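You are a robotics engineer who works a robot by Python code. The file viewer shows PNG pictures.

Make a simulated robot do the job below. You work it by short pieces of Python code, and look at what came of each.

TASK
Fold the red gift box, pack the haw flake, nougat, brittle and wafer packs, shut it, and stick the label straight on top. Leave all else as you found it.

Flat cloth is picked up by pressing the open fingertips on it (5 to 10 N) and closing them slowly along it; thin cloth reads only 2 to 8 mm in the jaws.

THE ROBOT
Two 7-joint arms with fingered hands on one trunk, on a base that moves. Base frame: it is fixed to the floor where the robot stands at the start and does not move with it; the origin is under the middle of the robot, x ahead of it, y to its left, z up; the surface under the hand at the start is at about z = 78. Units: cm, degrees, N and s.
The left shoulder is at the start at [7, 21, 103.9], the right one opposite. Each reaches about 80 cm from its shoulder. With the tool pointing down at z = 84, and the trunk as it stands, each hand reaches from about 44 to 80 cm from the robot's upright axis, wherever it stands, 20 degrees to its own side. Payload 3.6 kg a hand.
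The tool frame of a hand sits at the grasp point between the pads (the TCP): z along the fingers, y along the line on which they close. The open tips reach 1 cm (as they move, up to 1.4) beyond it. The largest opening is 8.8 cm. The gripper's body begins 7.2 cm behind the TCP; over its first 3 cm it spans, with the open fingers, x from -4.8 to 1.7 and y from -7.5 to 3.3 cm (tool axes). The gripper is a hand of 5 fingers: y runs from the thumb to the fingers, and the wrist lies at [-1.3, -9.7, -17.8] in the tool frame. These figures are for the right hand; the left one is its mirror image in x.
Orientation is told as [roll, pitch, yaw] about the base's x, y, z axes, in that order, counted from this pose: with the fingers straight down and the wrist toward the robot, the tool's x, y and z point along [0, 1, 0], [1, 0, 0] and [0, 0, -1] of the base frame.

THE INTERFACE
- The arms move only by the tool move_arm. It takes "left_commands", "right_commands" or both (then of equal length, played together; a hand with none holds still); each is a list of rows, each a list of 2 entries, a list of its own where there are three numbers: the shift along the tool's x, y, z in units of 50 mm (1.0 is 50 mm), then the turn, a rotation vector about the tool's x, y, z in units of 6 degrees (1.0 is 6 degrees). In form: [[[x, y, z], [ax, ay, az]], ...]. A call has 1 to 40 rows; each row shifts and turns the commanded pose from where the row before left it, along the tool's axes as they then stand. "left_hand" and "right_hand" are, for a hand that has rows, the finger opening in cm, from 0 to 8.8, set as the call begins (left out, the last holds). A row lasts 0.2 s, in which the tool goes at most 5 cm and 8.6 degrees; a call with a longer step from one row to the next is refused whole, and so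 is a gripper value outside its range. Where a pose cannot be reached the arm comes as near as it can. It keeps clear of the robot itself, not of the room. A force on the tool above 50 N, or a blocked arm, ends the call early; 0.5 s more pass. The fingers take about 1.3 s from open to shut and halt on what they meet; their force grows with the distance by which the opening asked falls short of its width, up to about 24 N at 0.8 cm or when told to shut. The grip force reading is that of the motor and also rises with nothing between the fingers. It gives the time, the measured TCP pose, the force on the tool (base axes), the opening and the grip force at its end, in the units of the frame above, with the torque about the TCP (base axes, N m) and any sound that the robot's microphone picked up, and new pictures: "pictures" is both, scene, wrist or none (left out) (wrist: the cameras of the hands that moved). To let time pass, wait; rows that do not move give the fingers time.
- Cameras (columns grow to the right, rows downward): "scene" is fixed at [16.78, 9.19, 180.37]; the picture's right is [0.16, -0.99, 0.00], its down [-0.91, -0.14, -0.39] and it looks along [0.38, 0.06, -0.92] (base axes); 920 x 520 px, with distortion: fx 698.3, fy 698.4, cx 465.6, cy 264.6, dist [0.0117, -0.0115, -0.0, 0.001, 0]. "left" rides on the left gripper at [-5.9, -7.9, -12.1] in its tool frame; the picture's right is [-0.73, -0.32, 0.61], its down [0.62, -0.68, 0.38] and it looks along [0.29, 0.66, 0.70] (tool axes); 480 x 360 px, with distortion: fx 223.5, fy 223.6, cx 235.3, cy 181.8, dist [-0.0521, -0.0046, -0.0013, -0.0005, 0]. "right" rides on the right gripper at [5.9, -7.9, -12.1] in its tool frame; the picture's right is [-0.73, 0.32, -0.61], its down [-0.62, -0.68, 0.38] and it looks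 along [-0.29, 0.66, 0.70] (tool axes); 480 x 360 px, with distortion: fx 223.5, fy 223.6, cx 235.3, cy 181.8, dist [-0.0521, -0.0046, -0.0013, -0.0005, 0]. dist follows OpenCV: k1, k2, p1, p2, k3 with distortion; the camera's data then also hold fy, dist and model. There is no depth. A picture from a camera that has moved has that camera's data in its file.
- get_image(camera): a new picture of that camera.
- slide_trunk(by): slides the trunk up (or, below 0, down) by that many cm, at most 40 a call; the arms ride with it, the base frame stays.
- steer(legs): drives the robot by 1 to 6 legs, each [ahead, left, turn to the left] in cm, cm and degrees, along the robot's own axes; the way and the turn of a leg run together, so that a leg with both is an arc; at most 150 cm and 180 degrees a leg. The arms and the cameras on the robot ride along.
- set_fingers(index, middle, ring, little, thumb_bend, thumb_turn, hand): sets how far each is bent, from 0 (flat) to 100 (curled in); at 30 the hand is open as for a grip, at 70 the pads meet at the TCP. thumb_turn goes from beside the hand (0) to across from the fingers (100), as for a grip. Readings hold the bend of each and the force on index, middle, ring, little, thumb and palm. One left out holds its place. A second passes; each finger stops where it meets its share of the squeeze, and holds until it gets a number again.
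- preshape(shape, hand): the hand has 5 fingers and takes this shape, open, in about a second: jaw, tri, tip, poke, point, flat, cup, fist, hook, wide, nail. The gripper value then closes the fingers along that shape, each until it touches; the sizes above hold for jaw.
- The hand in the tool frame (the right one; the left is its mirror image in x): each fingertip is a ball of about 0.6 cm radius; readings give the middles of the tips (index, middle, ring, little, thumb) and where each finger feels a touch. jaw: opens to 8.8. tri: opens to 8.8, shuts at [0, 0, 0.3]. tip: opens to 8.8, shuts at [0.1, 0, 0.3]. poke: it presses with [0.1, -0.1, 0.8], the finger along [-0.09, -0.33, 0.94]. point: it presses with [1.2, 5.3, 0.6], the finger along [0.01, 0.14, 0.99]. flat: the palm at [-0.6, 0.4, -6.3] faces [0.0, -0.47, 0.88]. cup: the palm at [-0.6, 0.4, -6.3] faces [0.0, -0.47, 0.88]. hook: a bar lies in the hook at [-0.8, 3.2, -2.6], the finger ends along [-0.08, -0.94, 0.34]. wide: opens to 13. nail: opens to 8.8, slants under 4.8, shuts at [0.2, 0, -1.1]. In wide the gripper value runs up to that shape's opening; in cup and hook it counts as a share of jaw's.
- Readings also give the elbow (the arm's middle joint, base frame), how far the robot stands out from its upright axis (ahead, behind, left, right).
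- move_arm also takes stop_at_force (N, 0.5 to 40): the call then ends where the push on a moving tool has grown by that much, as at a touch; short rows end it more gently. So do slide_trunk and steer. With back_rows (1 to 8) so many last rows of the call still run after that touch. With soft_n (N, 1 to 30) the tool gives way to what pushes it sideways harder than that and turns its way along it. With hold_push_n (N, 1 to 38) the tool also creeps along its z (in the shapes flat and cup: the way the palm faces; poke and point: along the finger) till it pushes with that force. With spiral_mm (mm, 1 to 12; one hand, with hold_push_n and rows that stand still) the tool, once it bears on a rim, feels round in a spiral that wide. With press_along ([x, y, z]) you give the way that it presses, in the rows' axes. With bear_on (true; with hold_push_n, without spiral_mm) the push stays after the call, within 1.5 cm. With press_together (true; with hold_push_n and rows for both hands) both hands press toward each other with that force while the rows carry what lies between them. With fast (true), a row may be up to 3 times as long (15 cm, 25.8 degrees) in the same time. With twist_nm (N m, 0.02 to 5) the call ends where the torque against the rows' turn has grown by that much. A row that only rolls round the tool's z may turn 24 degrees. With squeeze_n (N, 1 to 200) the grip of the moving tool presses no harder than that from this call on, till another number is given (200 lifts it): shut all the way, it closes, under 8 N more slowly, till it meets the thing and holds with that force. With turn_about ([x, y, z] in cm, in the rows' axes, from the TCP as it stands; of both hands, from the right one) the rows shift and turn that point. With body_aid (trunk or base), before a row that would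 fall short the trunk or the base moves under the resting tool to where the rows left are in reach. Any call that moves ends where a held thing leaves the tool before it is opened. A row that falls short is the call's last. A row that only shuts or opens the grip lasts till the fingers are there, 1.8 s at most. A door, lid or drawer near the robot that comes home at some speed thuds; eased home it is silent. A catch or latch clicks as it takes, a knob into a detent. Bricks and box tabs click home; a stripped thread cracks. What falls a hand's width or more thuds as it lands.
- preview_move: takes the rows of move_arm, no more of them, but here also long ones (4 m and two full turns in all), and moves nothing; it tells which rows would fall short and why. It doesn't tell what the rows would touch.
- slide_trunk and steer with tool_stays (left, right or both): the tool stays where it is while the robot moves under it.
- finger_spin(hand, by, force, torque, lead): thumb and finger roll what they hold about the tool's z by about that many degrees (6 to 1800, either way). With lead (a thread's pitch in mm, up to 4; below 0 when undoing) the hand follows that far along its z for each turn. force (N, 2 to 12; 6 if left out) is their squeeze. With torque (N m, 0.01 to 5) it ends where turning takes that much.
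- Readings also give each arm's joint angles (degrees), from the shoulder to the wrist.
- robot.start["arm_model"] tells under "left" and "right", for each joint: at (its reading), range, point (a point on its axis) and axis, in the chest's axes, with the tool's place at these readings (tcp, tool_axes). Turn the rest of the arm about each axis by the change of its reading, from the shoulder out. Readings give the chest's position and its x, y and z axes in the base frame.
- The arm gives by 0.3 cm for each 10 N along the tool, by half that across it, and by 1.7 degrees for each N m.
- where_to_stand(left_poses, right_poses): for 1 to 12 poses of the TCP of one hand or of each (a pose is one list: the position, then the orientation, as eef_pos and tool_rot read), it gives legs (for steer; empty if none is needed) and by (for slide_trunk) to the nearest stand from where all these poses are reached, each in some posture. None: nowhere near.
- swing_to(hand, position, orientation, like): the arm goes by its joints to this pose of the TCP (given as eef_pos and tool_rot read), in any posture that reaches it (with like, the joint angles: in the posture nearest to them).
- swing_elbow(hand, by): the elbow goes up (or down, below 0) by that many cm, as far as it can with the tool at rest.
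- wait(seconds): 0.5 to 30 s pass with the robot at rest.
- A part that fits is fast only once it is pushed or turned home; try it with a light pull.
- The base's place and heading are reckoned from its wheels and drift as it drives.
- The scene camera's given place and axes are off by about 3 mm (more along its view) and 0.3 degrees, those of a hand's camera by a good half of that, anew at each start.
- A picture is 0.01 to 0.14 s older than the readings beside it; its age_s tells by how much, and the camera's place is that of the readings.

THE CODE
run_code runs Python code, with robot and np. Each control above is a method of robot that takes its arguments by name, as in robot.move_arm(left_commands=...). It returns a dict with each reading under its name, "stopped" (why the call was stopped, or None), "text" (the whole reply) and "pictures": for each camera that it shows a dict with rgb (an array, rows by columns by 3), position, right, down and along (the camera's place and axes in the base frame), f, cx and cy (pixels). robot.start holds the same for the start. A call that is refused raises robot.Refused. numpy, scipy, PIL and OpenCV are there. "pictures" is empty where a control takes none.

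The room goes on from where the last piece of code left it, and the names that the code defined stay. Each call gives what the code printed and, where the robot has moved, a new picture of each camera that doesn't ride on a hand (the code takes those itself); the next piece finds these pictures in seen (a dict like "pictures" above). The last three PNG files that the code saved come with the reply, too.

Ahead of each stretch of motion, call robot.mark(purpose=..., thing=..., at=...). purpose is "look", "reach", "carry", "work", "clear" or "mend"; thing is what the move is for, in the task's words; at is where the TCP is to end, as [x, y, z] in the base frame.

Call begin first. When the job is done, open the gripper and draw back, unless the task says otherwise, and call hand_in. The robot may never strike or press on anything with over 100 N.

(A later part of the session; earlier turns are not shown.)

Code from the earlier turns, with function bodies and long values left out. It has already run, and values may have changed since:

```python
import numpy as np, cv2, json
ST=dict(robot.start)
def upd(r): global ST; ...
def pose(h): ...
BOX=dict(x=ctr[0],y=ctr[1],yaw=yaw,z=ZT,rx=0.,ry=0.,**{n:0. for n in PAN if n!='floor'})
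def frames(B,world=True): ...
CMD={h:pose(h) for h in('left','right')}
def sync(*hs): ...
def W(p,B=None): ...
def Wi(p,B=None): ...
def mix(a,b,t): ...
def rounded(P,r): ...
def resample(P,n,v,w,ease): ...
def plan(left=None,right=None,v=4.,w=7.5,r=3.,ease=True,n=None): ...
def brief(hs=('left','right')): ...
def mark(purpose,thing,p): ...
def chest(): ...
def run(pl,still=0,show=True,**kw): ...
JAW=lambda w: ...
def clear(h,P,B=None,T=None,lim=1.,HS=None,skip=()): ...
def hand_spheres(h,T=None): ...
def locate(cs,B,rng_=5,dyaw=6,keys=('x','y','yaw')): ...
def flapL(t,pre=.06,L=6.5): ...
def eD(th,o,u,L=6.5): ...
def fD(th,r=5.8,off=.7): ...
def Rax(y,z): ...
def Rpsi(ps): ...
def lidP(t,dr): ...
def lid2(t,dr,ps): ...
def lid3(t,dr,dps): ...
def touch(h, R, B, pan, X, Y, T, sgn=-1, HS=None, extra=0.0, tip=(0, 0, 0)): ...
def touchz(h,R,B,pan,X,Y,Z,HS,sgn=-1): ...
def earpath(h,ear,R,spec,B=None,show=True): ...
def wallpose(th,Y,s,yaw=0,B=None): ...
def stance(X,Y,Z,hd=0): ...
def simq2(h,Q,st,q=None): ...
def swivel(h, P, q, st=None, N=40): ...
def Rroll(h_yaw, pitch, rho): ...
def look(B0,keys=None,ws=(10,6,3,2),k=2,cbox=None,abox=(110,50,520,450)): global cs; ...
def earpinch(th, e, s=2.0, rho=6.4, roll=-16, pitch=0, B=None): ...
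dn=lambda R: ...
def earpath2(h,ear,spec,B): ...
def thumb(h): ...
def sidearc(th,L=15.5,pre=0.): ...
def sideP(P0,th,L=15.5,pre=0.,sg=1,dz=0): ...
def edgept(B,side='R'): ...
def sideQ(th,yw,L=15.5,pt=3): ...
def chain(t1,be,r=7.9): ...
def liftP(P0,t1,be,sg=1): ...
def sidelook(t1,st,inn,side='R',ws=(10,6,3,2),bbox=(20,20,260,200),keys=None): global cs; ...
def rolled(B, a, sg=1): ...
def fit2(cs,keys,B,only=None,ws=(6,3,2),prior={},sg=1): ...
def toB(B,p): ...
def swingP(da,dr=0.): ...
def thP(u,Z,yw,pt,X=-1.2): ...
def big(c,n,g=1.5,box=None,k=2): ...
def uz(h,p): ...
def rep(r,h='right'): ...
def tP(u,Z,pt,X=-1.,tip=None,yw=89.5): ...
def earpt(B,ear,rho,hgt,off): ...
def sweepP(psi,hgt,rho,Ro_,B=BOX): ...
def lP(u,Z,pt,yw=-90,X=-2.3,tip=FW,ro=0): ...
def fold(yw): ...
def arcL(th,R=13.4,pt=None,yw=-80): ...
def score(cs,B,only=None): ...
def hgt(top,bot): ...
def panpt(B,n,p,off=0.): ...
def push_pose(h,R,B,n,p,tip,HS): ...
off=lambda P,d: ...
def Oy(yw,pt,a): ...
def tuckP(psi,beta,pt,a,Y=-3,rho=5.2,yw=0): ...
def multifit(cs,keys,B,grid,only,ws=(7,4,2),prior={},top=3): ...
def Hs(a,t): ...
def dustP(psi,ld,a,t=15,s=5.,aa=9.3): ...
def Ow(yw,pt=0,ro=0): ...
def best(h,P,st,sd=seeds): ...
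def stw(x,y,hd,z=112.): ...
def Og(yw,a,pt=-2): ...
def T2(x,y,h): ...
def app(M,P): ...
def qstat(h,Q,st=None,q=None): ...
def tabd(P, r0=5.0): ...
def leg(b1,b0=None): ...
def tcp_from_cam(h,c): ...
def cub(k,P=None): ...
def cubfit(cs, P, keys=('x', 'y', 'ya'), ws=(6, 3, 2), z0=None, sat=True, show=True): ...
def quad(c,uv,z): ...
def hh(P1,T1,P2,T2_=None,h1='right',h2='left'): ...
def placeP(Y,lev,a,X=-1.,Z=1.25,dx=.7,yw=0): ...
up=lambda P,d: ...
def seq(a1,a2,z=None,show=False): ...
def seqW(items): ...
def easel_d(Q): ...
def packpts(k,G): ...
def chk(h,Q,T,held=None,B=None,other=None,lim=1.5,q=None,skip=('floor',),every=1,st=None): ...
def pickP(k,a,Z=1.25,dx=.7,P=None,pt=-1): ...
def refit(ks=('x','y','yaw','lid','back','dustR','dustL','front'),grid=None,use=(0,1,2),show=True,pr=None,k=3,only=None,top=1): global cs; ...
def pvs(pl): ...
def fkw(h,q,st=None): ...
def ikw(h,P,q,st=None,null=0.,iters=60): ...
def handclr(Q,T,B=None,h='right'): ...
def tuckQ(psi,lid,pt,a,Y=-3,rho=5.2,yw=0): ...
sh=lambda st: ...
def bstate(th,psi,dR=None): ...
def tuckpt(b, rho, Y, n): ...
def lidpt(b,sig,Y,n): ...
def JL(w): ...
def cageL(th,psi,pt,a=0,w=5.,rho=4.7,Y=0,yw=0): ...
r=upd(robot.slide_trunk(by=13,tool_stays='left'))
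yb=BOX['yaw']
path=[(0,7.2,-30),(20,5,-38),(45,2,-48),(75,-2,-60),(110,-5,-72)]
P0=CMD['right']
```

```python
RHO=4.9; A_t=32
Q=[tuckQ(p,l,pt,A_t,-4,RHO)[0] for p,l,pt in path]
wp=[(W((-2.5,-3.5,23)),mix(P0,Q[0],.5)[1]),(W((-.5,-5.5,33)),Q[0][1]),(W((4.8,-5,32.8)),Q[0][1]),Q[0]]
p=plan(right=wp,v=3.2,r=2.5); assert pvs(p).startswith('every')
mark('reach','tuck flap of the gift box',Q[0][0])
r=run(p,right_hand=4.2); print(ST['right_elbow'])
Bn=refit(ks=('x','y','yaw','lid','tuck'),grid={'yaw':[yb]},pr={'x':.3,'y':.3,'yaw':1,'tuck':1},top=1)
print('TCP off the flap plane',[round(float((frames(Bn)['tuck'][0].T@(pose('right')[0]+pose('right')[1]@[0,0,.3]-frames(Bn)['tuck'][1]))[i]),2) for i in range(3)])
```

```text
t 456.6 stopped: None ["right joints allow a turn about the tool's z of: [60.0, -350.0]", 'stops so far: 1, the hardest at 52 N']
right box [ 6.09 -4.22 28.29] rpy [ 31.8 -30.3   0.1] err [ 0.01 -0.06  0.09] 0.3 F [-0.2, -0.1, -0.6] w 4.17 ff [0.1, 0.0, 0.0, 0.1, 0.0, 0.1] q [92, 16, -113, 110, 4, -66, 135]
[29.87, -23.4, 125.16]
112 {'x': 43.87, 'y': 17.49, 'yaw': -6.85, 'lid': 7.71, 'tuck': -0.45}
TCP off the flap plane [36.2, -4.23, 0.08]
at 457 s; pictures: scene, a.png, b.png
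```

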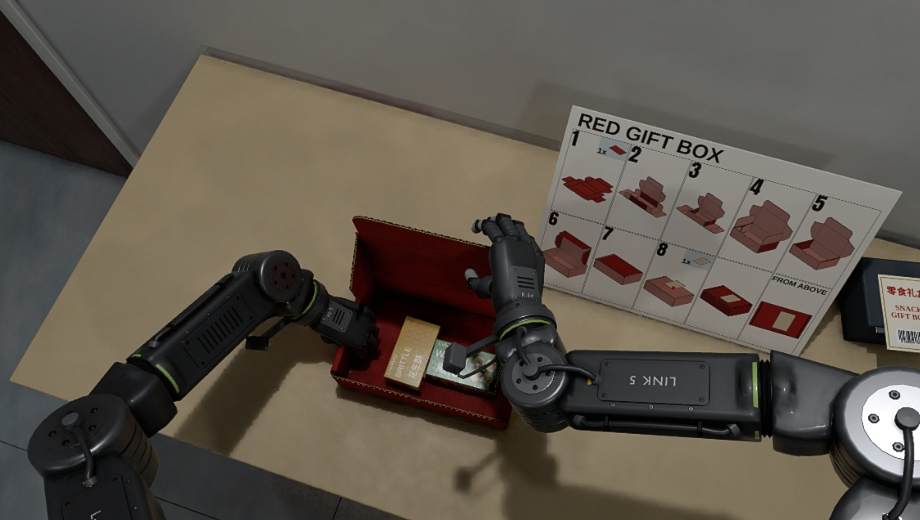

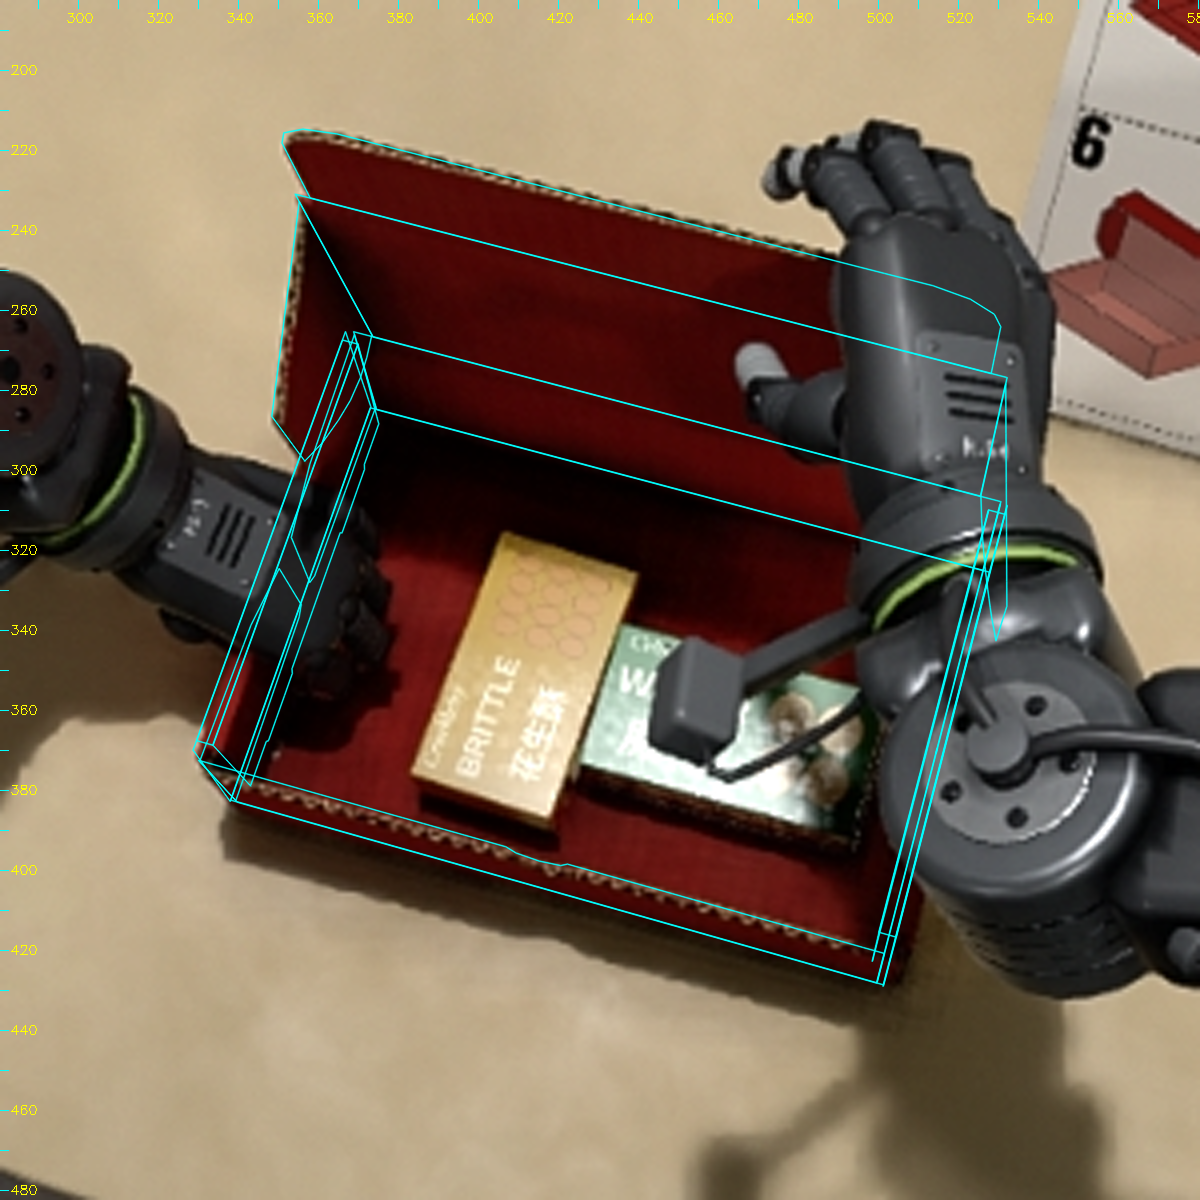

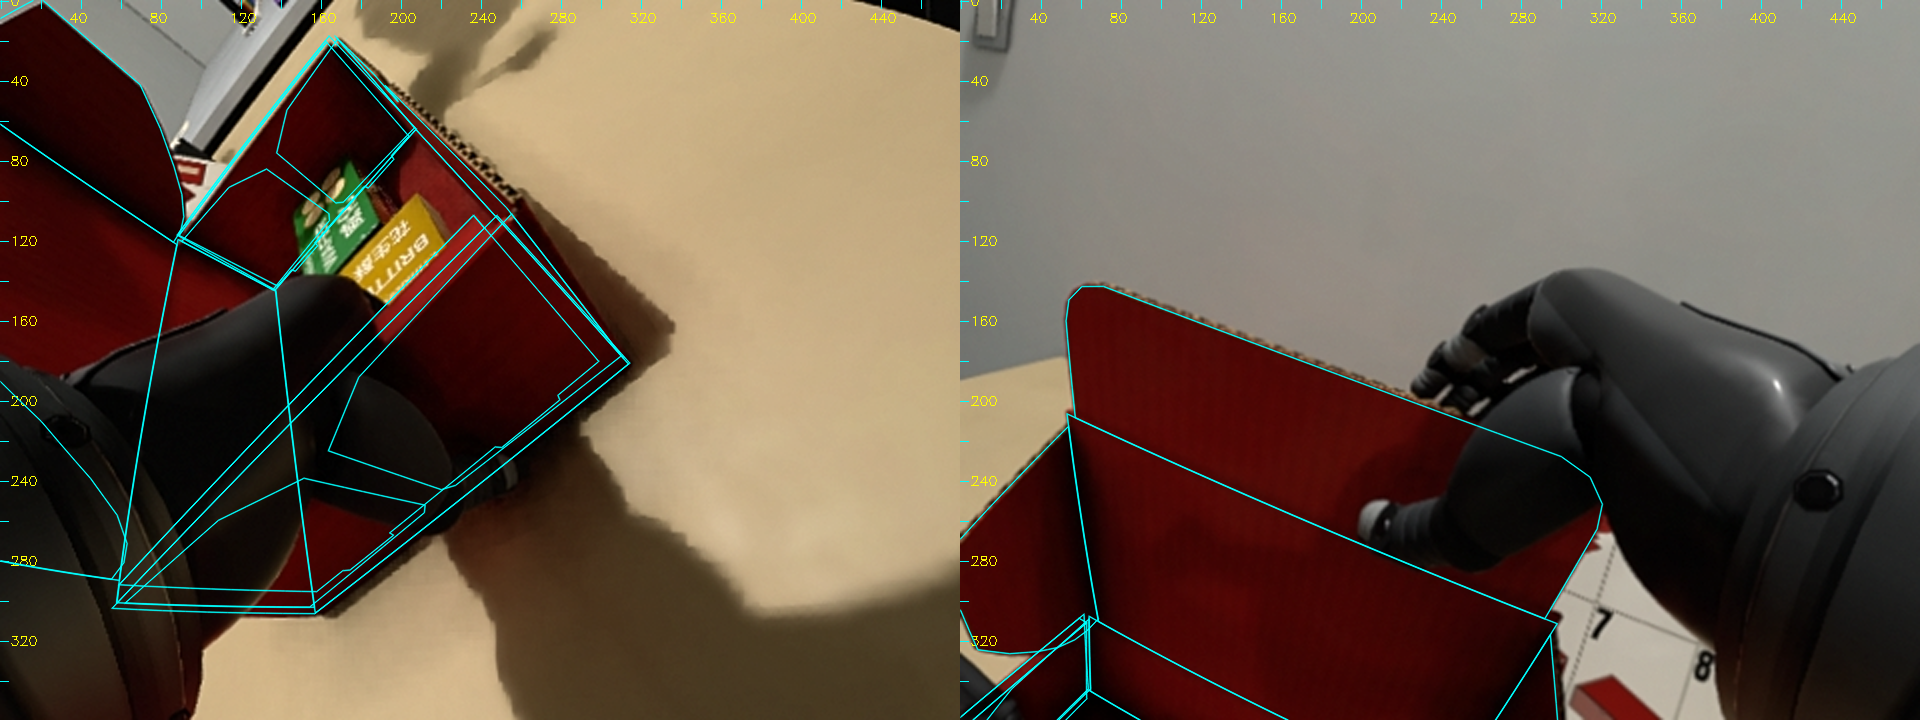

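```python
r=run({'right':[CMD['right']]},still=1,right_hand=0,squeeze_n=20); print(ST['right_touch'])
def tpath(p0,p1,n,a=None):
    xs=np.array(path,float); return [tuckQ(p,np.interp(p,xs[:,0],xs[:,1]),np.interp(p,xs[:,0],xs[:,2]),a or A_t,-4,RHO)[0] for p in np.linspace(p0,p1,n+1)[1:]]
p={'right':tpath(0,45,6)}; print(pvs(p))
mark('work','tuck flap of the gift box',p['right'][-1][0])
try: r=run(p)
except RuntimeError as e: print('ERR',e)
print(ST['right_touch'],ST['right_torque']); brief(('left',))
BOX.update(tuck=45,lid=2)
Bn=refit(ks=('x','y','yaw','lid','tuck'),grid={'tuck':[15,30,45],'lid':[2,8]},pr={'x':.3,'y':.3,'yaw':1,'tuck':12},top=2)
```

```text
t 459.1 stopped: None ["right joints allow a turn about the tool's z of: [60.0, -350.0]", 'stops so far: 1, the hardest at 52 N']
right box [ 6.05 -4.22 28.11] rpy [ 31.9 -30.2   0.1] err [-0.03 -0.06 -0.09] 0.2 F [0.8, 0.0, 0.1] w 0.02 ff [11.1, 3.8, 2.7, 0.2, 18.3, 0.0] q [92, 16, -113, 110, 4, -66, 135]
[[0.55, -0.04, 0.18], [-0.72, -0.22, 0.12], [-2.35, -0.5, -0.13], None, [-0.04, -0.52, 0.39]]
every row is in reach
t 460.9 stopped: None ["right joints allow a turn about the tool's z of: [50.0, -150.0]", 'stops so far: 1, the hardest at 52 N']
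right box [ 4.17 -4.18 27.37] rpy [ 32.  -48.1   0.6] err [-0.26  0.01  0.59] 0.6 F [-2.8, -0.7, 12.1] w 0.02 ff [14.2, 4.5, 3.4, 1.8, 21.5, 0.1] q [83, 15, -115, 110, -21, -78, 134]
[[0.57, 0.66, -1.68], [-0.75, -0.19, 0.12], [-2.17, -0.4, -0.07], [-3.49, -0.38, -1.22], [0.07, -0.45, 0.17]] [-0.17, 0.2, 0.14]
left box [-2.06 12.43  1.  ] rpy [ -0.3   0.1 -93.4] err [-0.23 -0.09 -0.07] 0.7 F [1.5, 0.3, 0.3] w 0.76 ff [13.7, 5.2, 1.2, 0.0, 20.5, 0.2] q [44, 48, -68, 67, 108, -65, -95]
105 {'x': 43.78, 'y': 17.28, 'yaw': -5.86, 'lid': 10.69, 'tuck': 17.15}
98 {'x': 43.85, 'y': 17.33, 'yaw': -5.99, 'lid': 10.9, 'tuck': 19.52}
at 461 s; pictures: scene, a.png, b.png
```

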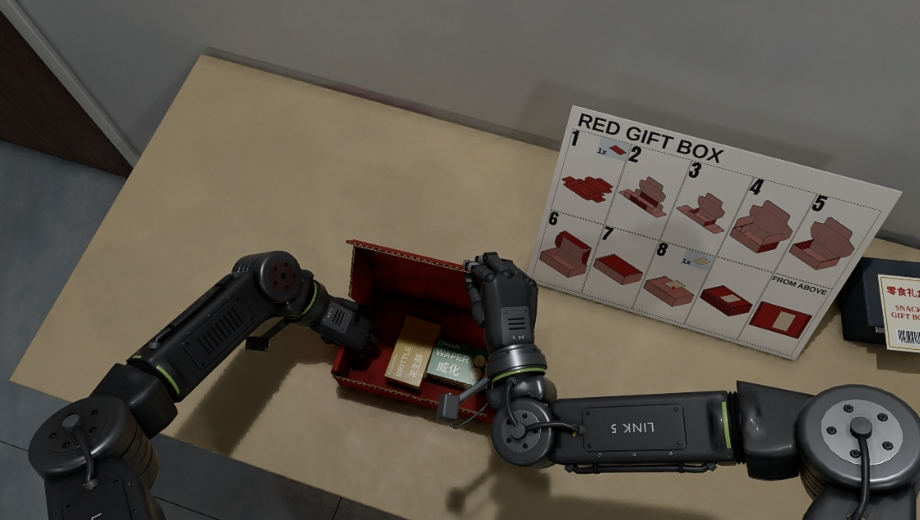

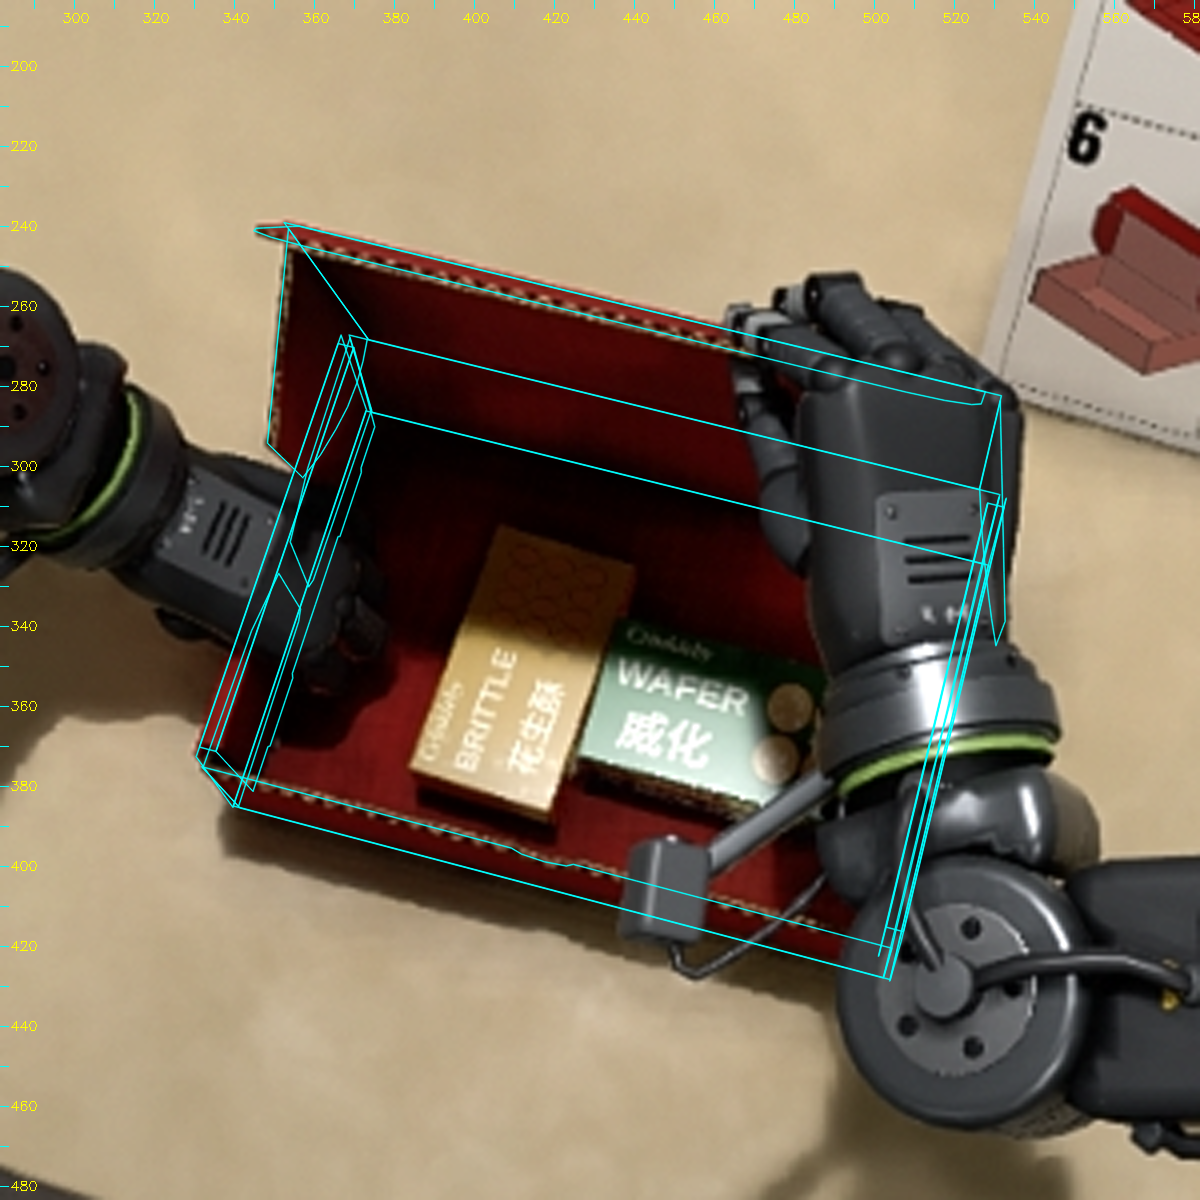

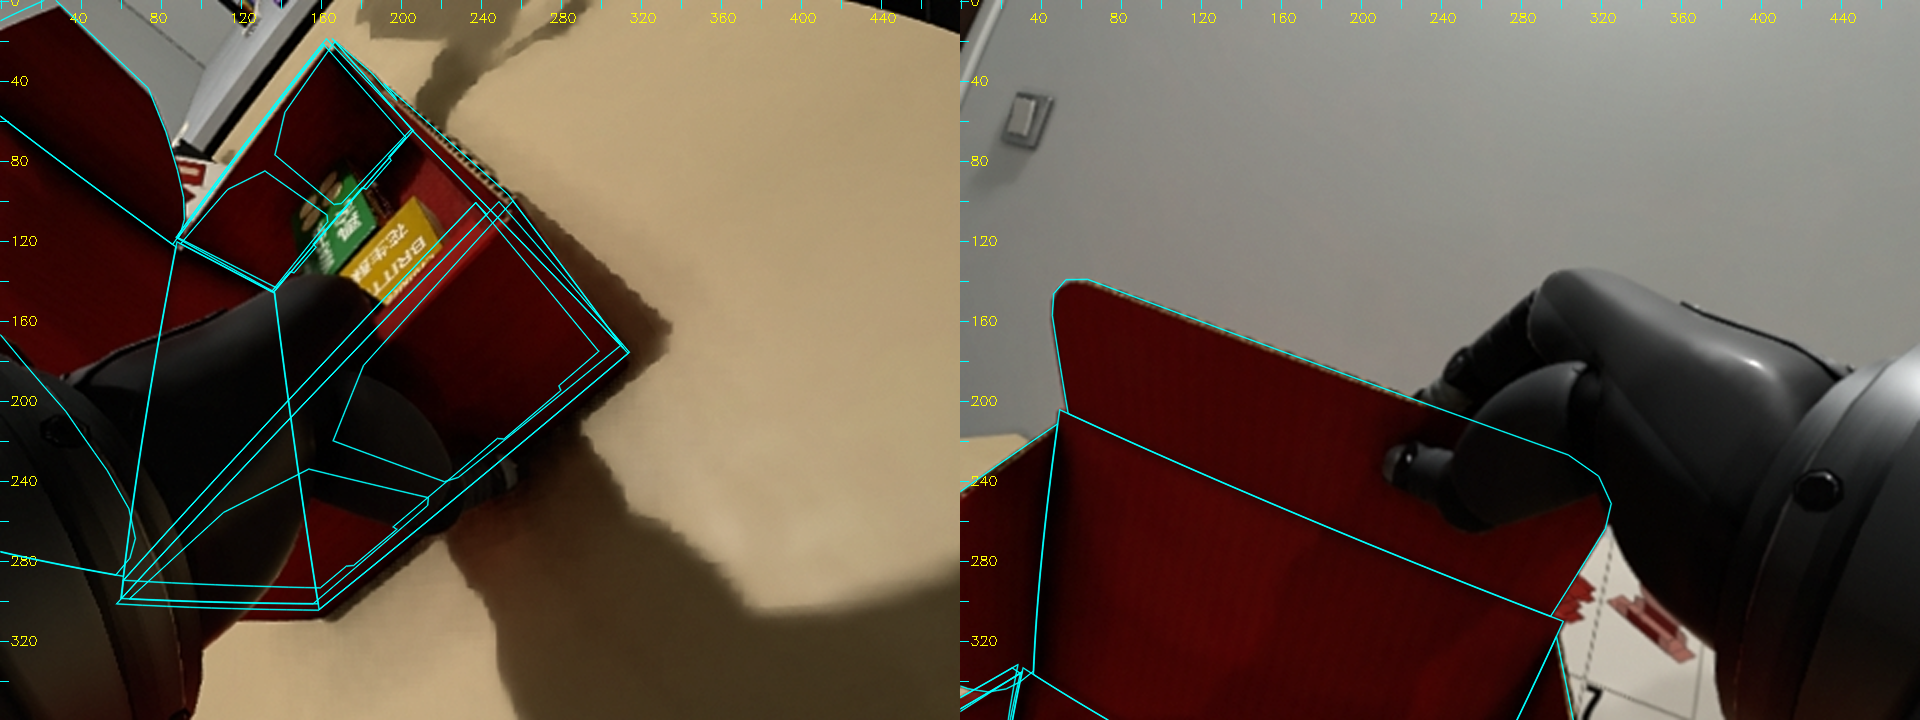

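```python
p={'right':tpath(45,85,6)}; t=pvs(p); print(t); assert t.startswith('every')
mark('work','tuck flap of the gift box',p['right'][-1][0])
try: r=run(p)
except RuntimeError as e: print('ERR',e)
print(ST['right_touch'],ST['right_torque']); brief(('left',))
BOX.update(tuck=75,lid=0)
Bn=refit(ks=('x','y','yaw','lid','tuck'),grid={'tuck':[55,68,80],'lid':[-3,3]},pr={'x':.3,'y':.3,'yaw':1,'tuck':12},top=2)
```

```text
every row is in reach
t 462.8 stopped: None ["right joints allow a turn about the tool's z of: [70.0, -160.0]", 'stops so far: 1, the hardest at 52 N']
right box [ 4.08 -4.12 24.57] rpy [ 30.6 -64.6   1.5] err [-0.29  0.07  0.53] 1.3 F [-3.0, -1.0, 12.2] w 0.02 ff [9.1, 6.8, 7.6, 7.1, 19.6, 0.0] q [69, 15, -113, 100, -48, -79, 130]
[[0.51, -0.16, 0.41], [-1.04, 0.0, 0.58], [-2.57, 0.07, 0.35], [-3.61, 0.0, -0.96], [0.09, -0.49, 0.18]] [-0.48, -0.28, 0.02]
left box [-2.22 12.48  0.98] rpy [ -0.3   0.1 -93.4] err [-0.38 -0.03 -0.09] 0.7 F [0.8, 0.0, -0.7] w 0.73 ff [14.9, 5.6, 1.0, 0.0, 20.4, 0.0] q [44, 48, -68, 67, 108, -65, -95]
136 {'x': 43.84, 'y': 17.23, 'yaw': -5.33, 'lid': 1.43, 'tuck': 77.24}
135 {'x': 43.84, 'y': 17.23, 'yaw': -5.35, 'lid': 1.47, 'tuck': 77.16}
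at 463 s; pictures: scene, a.png, b.png
```

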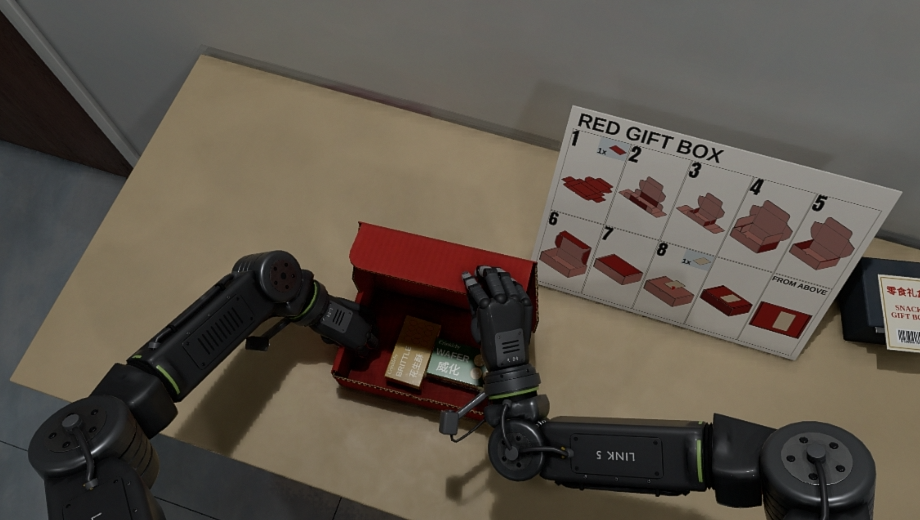

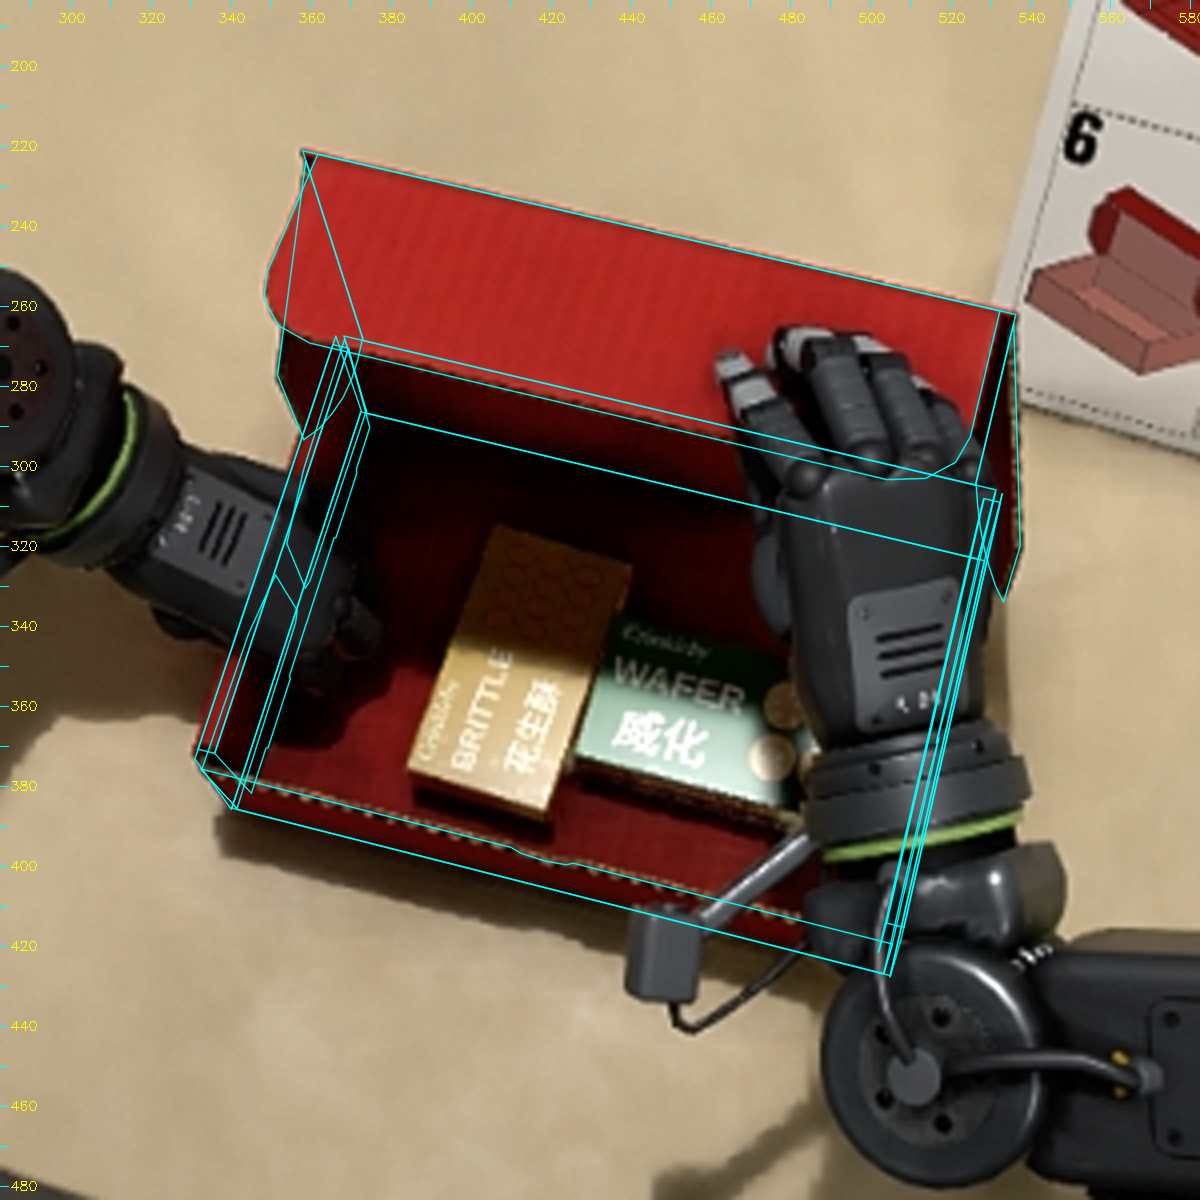

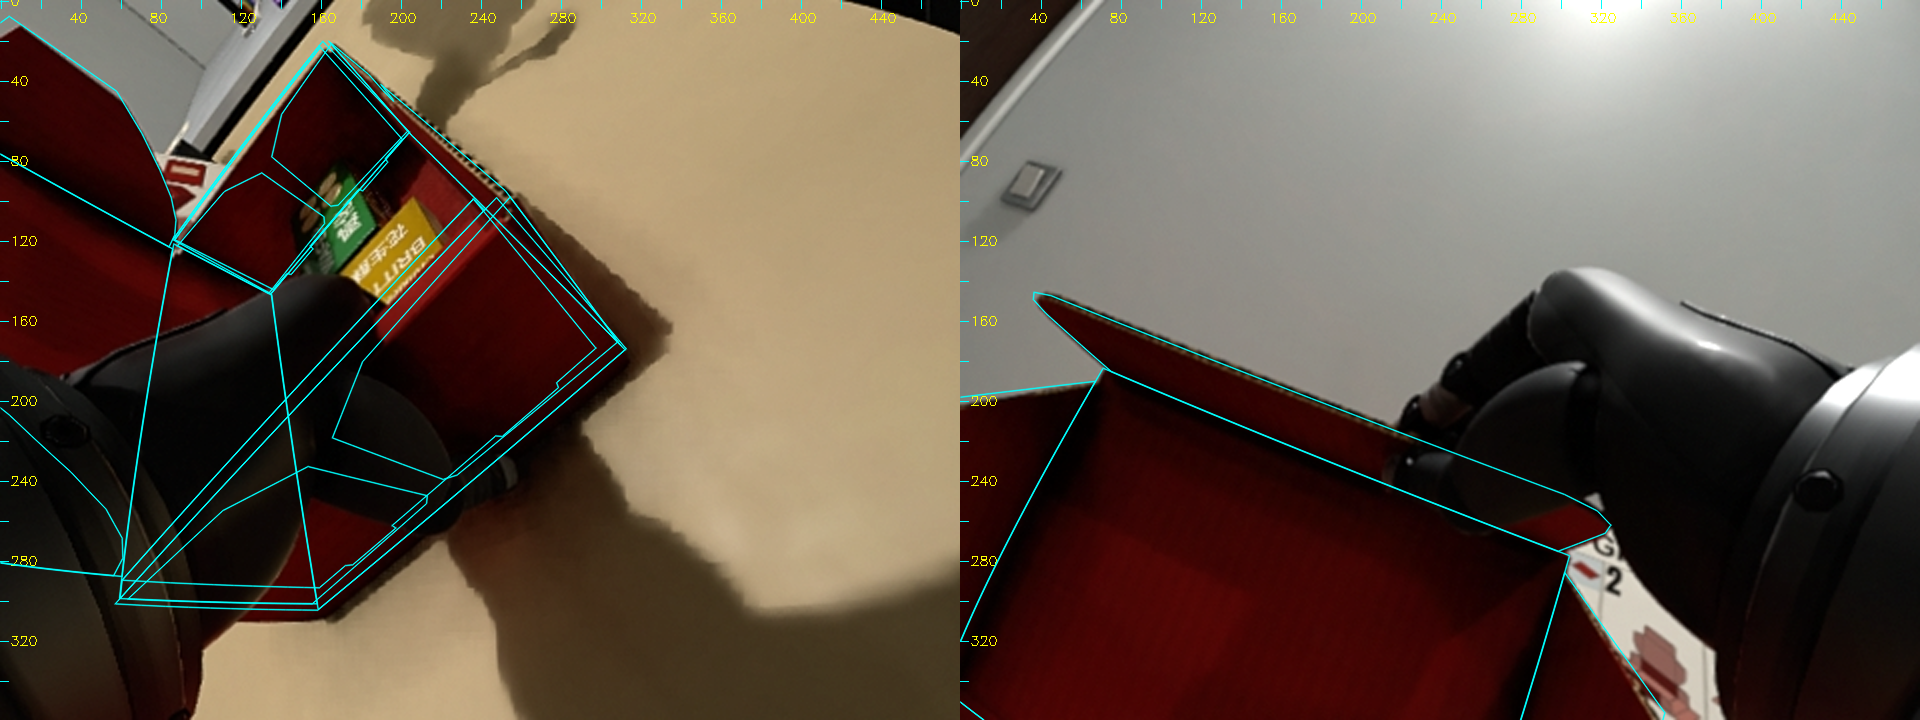

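```python
path=[(0,7.2,-30),(20,5,-38),(45,2,-48),(75,-2,-60),(85,-2.86,-63.4),(113,-5,-86)]
p={'right':tpath(85,113,5)}; t=pvs(p); print(t,qstat('right',p['right']),clear('right',p['right'][-1],{**BOX,'tuck':108,'lid':-3},None,2.,skip=('tuck',)))
assert t.startswith('every')
mark('work','tuck flap of the gift box',p['right'][-1][0])
try: r=run(p)
except RuntimeError as e: print('ERR',e)
print(ST['right_touch'],ST['right_torque'],ST['right_elbow']); brief(('left',))
BOX.update(tuck=105,lid=-2)
Bn=refit(ks=('x','y','yaw','lid','tuck'),grid={'tuck':[95,105,112],'lid':[-4,0]},pr={'x':.3,'y':.3,'yaw':1,'tuck':12},top=2)
```

```text
every row is in reach {'minm': 21, 'maxe': np.float64(0.0), 'maxdq': 35, 'end': [36, 11, -80, 76, -104, -60, 138], 'elbz': 100} [(1.19, 'wrist', 'outR'), (1.32, 'wrist', 'stripR'), (1.39, 'wrist', 'front'), (1.56, 'wrist', 'inR'), (1.57, 'wrist', 'earFR')]
t 464.5 stopped: None ["right joints allow a turn about the tool's z of: [110.0, -200.0]", 'stops so far: 1, the hardest at 52 N']
right box [ 4.71 -4.17 22.31] rpy [ 16.  -87.5  16.5] err [-0.36  0.03  0.6 ] 1.8 F [-1.2, 0.6, 13.3] w 0.02 ff [11.2, 8.4, 6.9, 7.2, 20.2, 0.0] q [52, 12, -104, 78, -85, -76, 136]
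[[0.1, -0.07, 0.43], [-1.24, 0.16, 0.74], [-2.38, 0.31, 0.31], [-3.81, 0.18, -0.7], [0.03, -0.53, 0.07]] [-0.43, -0.42, -0.15] [23.64, -20.75, 105.51]
left box [-2.22 12.46  0.99] rpy [ -0.3   0.  -93.4] err [-0.39 -0.05 -0.08] 0.7 F [0.4, -1.3, -0.5] w 0.74 ff [14.7, 6.4, 1.7, 0.0, 18.0, 0.1] q [45, 48, -68, 68, 108, -65, -95]
175 {'x': 43.97, 'y': 17.24, 'yaw': -5.0, 'lid': -1.39, 'tuck': 107.9}
174 {'x': 43.97, 'y': 17.25, 'yaw': -5.03, 'lid': -1.39, 'tuck': 107.44}
at 465 s; pictures: scene, a.png, b.png
```

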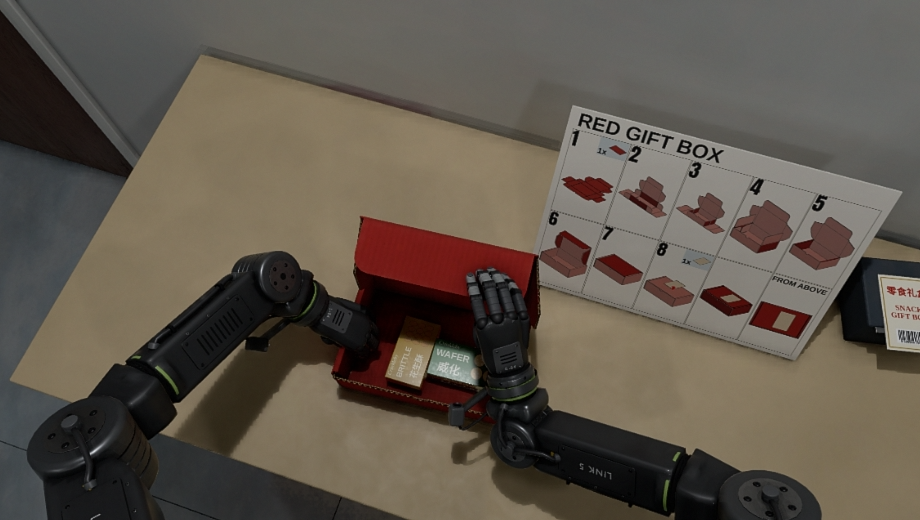

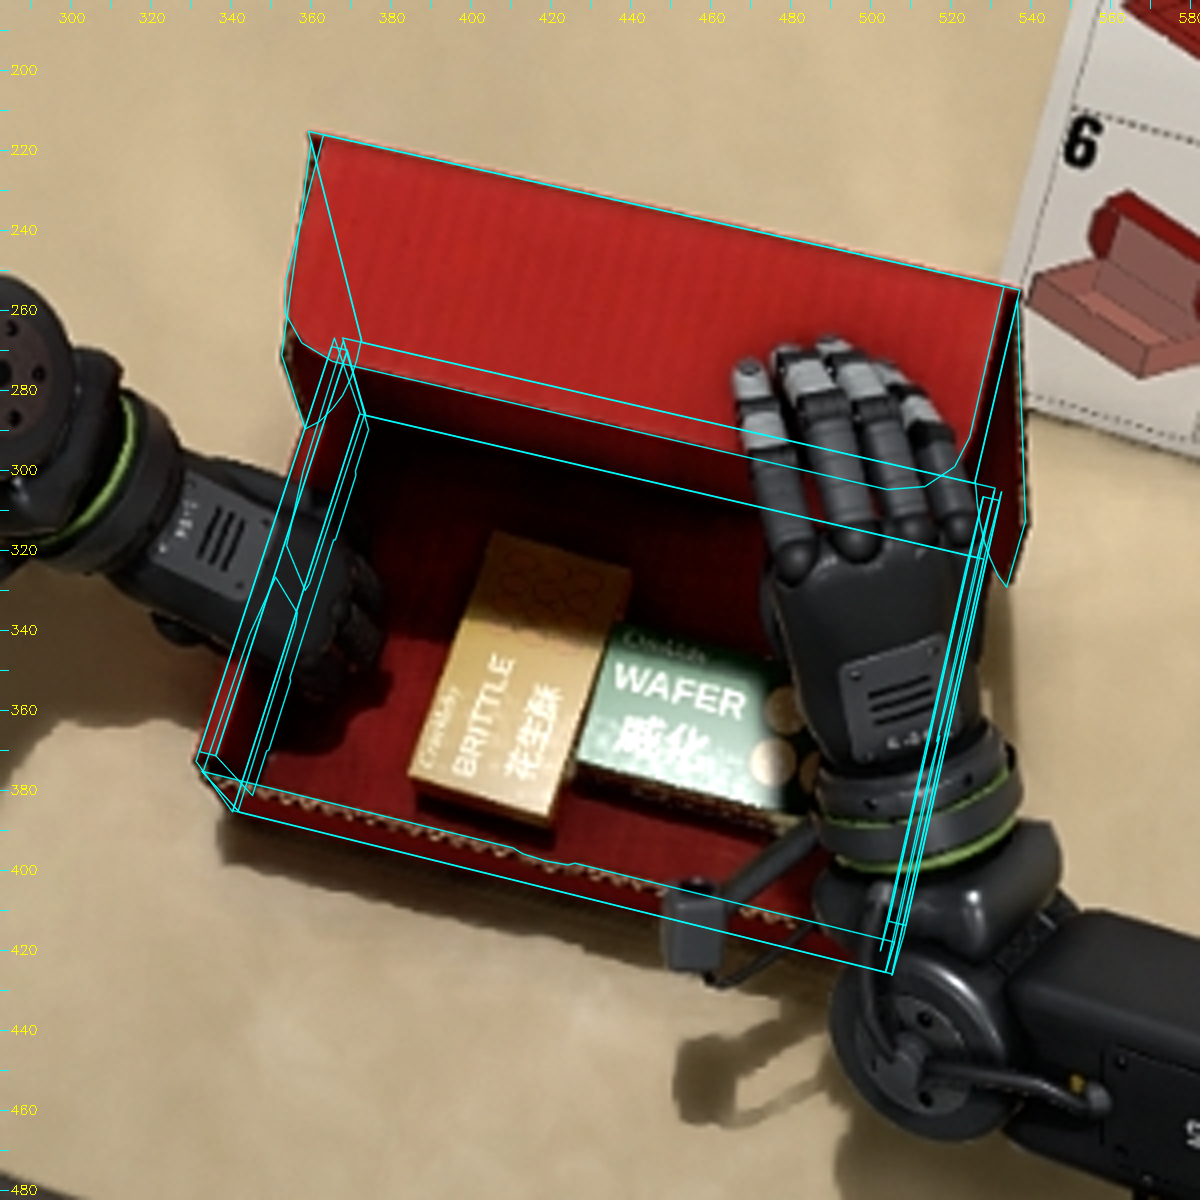

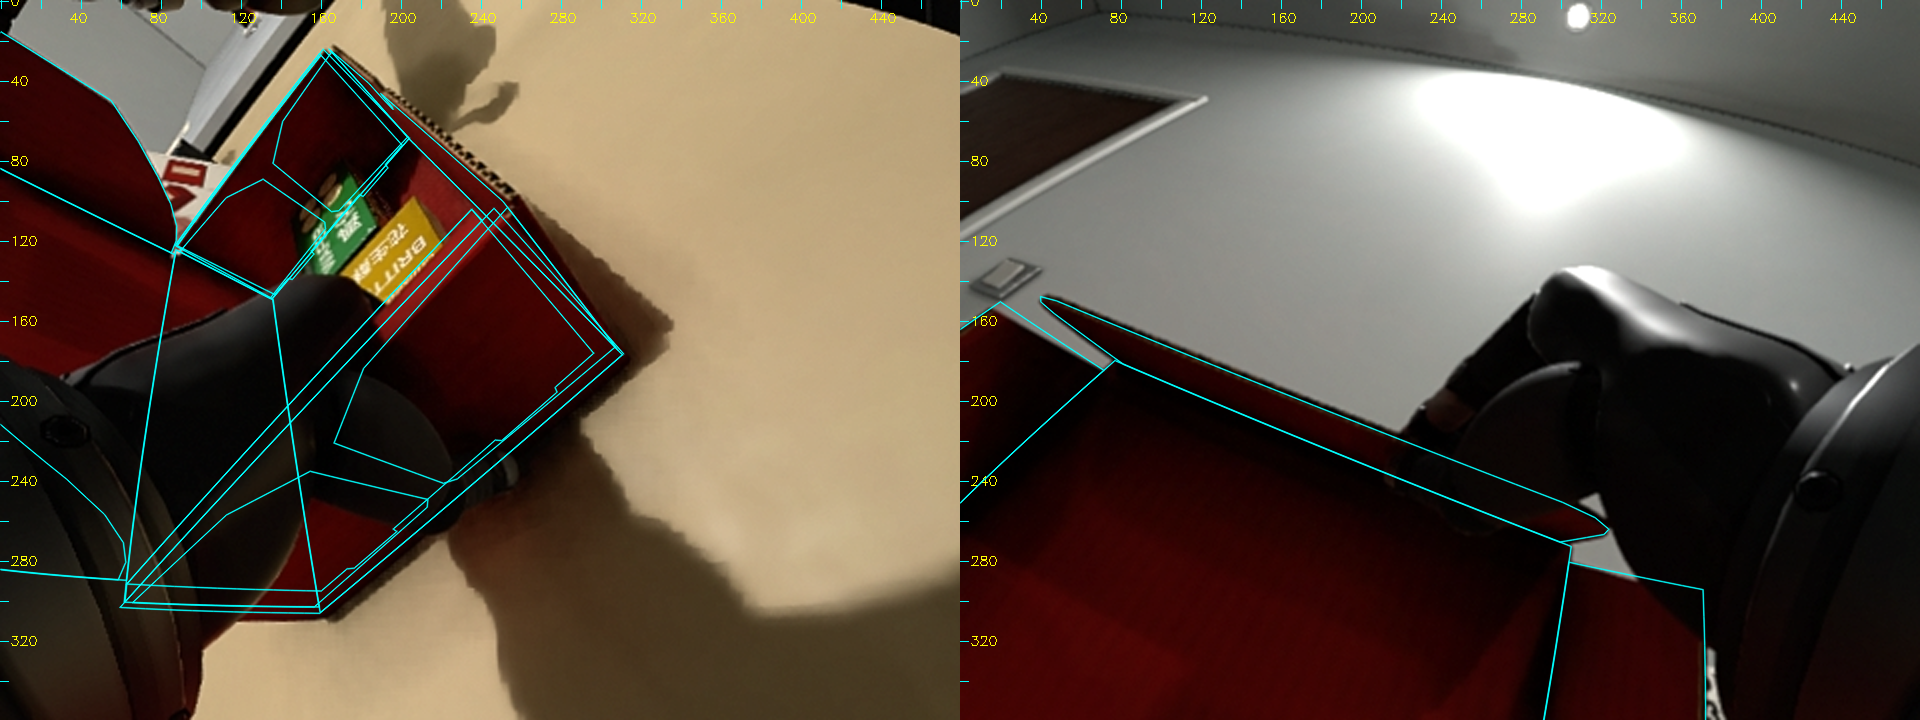

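```python
BOX.update(x=43.8,y=17.24,yaw=-5.3,tuck=107.7,lid=-1.4); yb=BOX['yaw']; st=chest()
def g1(a,t,w,X=1.8,Z=15.,Y=-11.95): R=Hs(a,t); return (W((X,Y,Z))-R@JAW(w)[4],R)
def g2(a,t,w,Y=-9.5,Z=5.2,gap=.1): R=Hs(a,t); return (W((8.1+.17+.6+gap,Y,Z))-R@JAW(w)[0],R)
def ez(P,T,h='right'):
    N,C,Rr=hand_spheres(h,T); return round(float((easel_d(C@P[1].T+P[0])-Rr).min()),1)
for a in(105,115,122):
  for t in(35,45):
    for w in(7.,8.4):
        P1,P2=g1(a,t,w),g2(a,t,w)
        c1=[x for th in(86,75,62) for x in clear('right',P1,bstate(th,60,93),JAW(w),.9)]
        c2=[x for th in(60,40,20,0) for x in clear('right',P2,bstate(th,90,89),JAW(w),.9)]
        f=lambda c:sorted({(n1,n2):d for d,n1,n2 in sorted(c,reverse=True)}.items(),key=lambda a:a[1])[:4]
        print(a,t,w,'m',round(best('right',P1,st)[0]),round(best('right',P2,st)[0]),'easel',ez(P2,JAW(w)),'\n    ',f(c1),'\n    ',f(c2))
```

```text
105 35 7.0 m 55 44 easel 4.8 
     [(('thumb', 'dustR'), -0.18)] 
     [(('thumb', 'outR'), -0.74), (('thumb', 'inR'), -0.65), (('thumb', 'earBR'), -0.54), (('thumb', 'dustR'), -0.34)]
105 35 8.4 m 53 45 easel 4.8 
     [(('thumb', 'dustR'), -0.18)] 
     [(('index', 'back'), -0.62), (('index', 'earBR'), -0.61), (('thumb', 'outR'), -0.6), (('index', 'outR'), -0.57)]
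105 45 7.0 m 54 48 easel 4.9 
     [(('thumb', 'dustR'), -0.18)] 
     [(('thumb', 'outR'), -0.73), (('thumb', 'inR'), -0.6), (('thumb', 'earBR'), -0.55), (('thumb', 'dustR'), -0.29)]
105 45 8.4 m 54 49 easel 4.9 
     [(('thumb', 'dustR'), -0.18)] 
     [(('index', 'back'), -0.71), (('thumb', 'outR'), -0.65), (('index', 'lid'), -0.43), (('index', 'dustR'), -0.36)]
115 35 7.0 m 43 38 easel 4.3 
     [(('thumb', 'dustR'), -0.18), (('index', 'lid'), 0.7)] 
     [(('index', 'back'), 0.06), (('thumb', 'outR'), 0.08), (('thumb', 'earBR'), 0.33), (('middle', 'back'), 0.43)]
115 35 8.4 m 43 39 easel 4.3 
     [(('thumb', 'dustR'), -0.18)] 
     [(('index', 'earBR'), -0.15), (('index', 'back'), -0.15), (('index', 'outR'), -0.03), (('index', 'lid'), 0.23)]
115 45 7.0 m 47 44 easel 4.3 
     [(('thumb', 'dustR'), -0.18), (('index', 'lid'), 0.67)] 
     [(('index', 'back'), 0.06), (('thumb', 'outR'), 0.13), (('thumb', 'earBR'), 0.38), (('middle', 'back'), 0.5)]
115 45 8.4 m 46 45 easel 4.3 
     [(('thumb', 'dustR'), -0.18)] 
     [(('index', 'back'), -0.32), (('index', 'lid'), -0.16), (('index', 'outR'), -0.14), (('index', 'earBR'), -0.12)]
122 35 7.0 m 34 38 easel 3.4 
     [(('thumb', 'dustR'), -0.18), (('index', 'lid'), 0.18), (('middle', 'lid'), 0.52)] 
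     [(('index', 'back'), 0.06), (('middle', 'back'), 0.51)]
122 35 8.4 m 34 38 easel 3.9 
     [(('thumb', 'dustR'), -0.18)] 
     [(('index', 'back'), 0.06), (('index', 'earBR'), 0.19), (('index', 'outR'), 0.34), (('index', 'lid'), 0.42)]
122 45 7.0 m 40 37 easel 3.9 
     [(('thumb', 'dustR'), -0.18), (('index', 'lid'), 0.14), (('middle', 'lid'), 0.6)] 
     [(('index', 'back'), 0.06), (('middle', 'back'), 0.61), (('index', 'lid'), 0.82)]
122 45 8.4 m 39 38 easel 3.9 
     [(('thumb', 'dustR'), -0.18), (('thumb', 'lid'), 0.81)] 
     [(('index', 'back'), -0.02), (('index', 'lid'), 0.07), (('index', 'earBR'), 0.11), (('index', 'outR'), 0.16)]
at 465 s; pictures: none, as the robot has not moved
```

```python
WG=7.2
G1=g1(116,42,WG); G2=g2(122,42,WG); preG1=off(G1,(.8,-4.5,1.2)); print(Wi(G1[0]),Wi(preG1[0]),Wi(G2[0]))
rel1=tuckQ(85,0,-72,32,-4,RHO)[0]; rel2=tuckQ(58,3,-60,34,-4.3,RHO+.6)[0]; rel3=tuckQ(55,4,-58,38,-6.5,RHO+5)[0]
Brest={**BOX,'tuck':54,'lid':4}
for f1,f2 in((.3,.75),(.4,.85),(.2,.6)):
    wp=[rel1,rel2,rel3,(W((-3,-17,25.5)),mix(rel3,G1,f1)[1]),(W((3,-21,20)),mix(rel3,G1,f2)[1]),preG1]
    p=plan(right=wp,v=3.,w=7.5,r=2.5); print(len(p['right']),qstat('right',p['right']),handclr(p['right'][6:],JAW(WG),Brest),pvs(p)[:150])
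q=chk('right',p['right'],JAW(WG),B=Brest,other=pose('left'),lim=1.5)
```

```text
[  5.68502935 -10.22050946  15.13382612] [  6.48502935 -14.72050946  16.33382612] [  5.70363262 -12.19845514   5.02916677]
17 {'minm': 14, 'maxe': np.float64(0.0), 'maxdq': 36, 'end': [54, 33, -69, 82, 98, -35, 17], 'elbz': 97} (1.6, 10, 'index', 'lid') every row is in reach
17 {'minm': 13, 'maxe': np.float64(0.0), 'maxdq': 30, 'end': [52, 33, -66, 82, 95, -37, 17], 'elbz': 97} (1.6, 10, 'index', 'lid') every row is in reach
18 {'minm': 15, 'maxe': np.float64(0.0), 'maxdq': 50, 'end': [88, 30, -124, 82, 9, 14, 136], 'elbz': 97} (1.6, 11, 'index', 'lid') every row is in reach
0 [ 4.5 -4.2 22.2] [36, 13, -80, 82, -99, -58, 134] 23  [(-0.7, 'index', 'tuck')]
1 [ 3.9 -4.2 23.3] [32, 15, -73, 90, -91, -49, 125] 32  [(-0.6, 'little', 'tuck')]
2 [ 3.4 -4.2 24.4] [27, 14, -66, 98, -81, -42, 114] 37  [(0.2, 'little', 'tuck')]
3 [ 2.8 -4.6 25.8] [24, 14, -61, 105, -65, -39, 99] 37  []
4 [ 0.8 -5.6 27.4] [22, 17, -59, 113, -54, -39, 91] 31  []
5 [-0.9 -7.5 28.1] [19, 21, -57, 120, -48, -38, 87] 24  []
6 [ -1.7 -10.1  27.6] [17, 26, -54, 124, -42, -37, 86] 20  []
7 [ -2.2 -12.7  26.8] [15, 31, -51, 127, -36, -35, 85] 17  []
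8 [ -2.6 -15.3  26. ] [13, 37, -48, 129, -29, -32, 85] 15  []
9 [ -2.  -17.5  24.7] [16, 43, -47, 129, -19, -29, 85] 15  []
10 [ -0.5 -18.7  23.2] [22, 47, -50, 125, -6, -25, 83] 19  []
11 [  1.1 -19.7  21.8] [31, 51, -57, 119, 8, -21, 81] 25  []
12 [  2.5 -20.3  20.4] [43, 53, -68, 113, 23, -16, 76] 31  []
13 [  3.7 -19.6  19.3] [56, 51, -82, 107, 40, -12, 69] 37  []
14 [  4.6 -18.1  18.3] [71, 47, -99, 100, 64, -6, 58] 44  []
15 [  5.5 -16.4  17.3] [87, 37, -121, 92, 30, 6, 108] 26  []
16 [  6.2 -15.3  16.7] [87, 32, -123, 85, 11, 11, 132] 24  []
17 [  6.5 -14.7  16.3] [88, 30, -124, 82, 9, 14, 136] 23  []
at 465 s; pictures: scene
```

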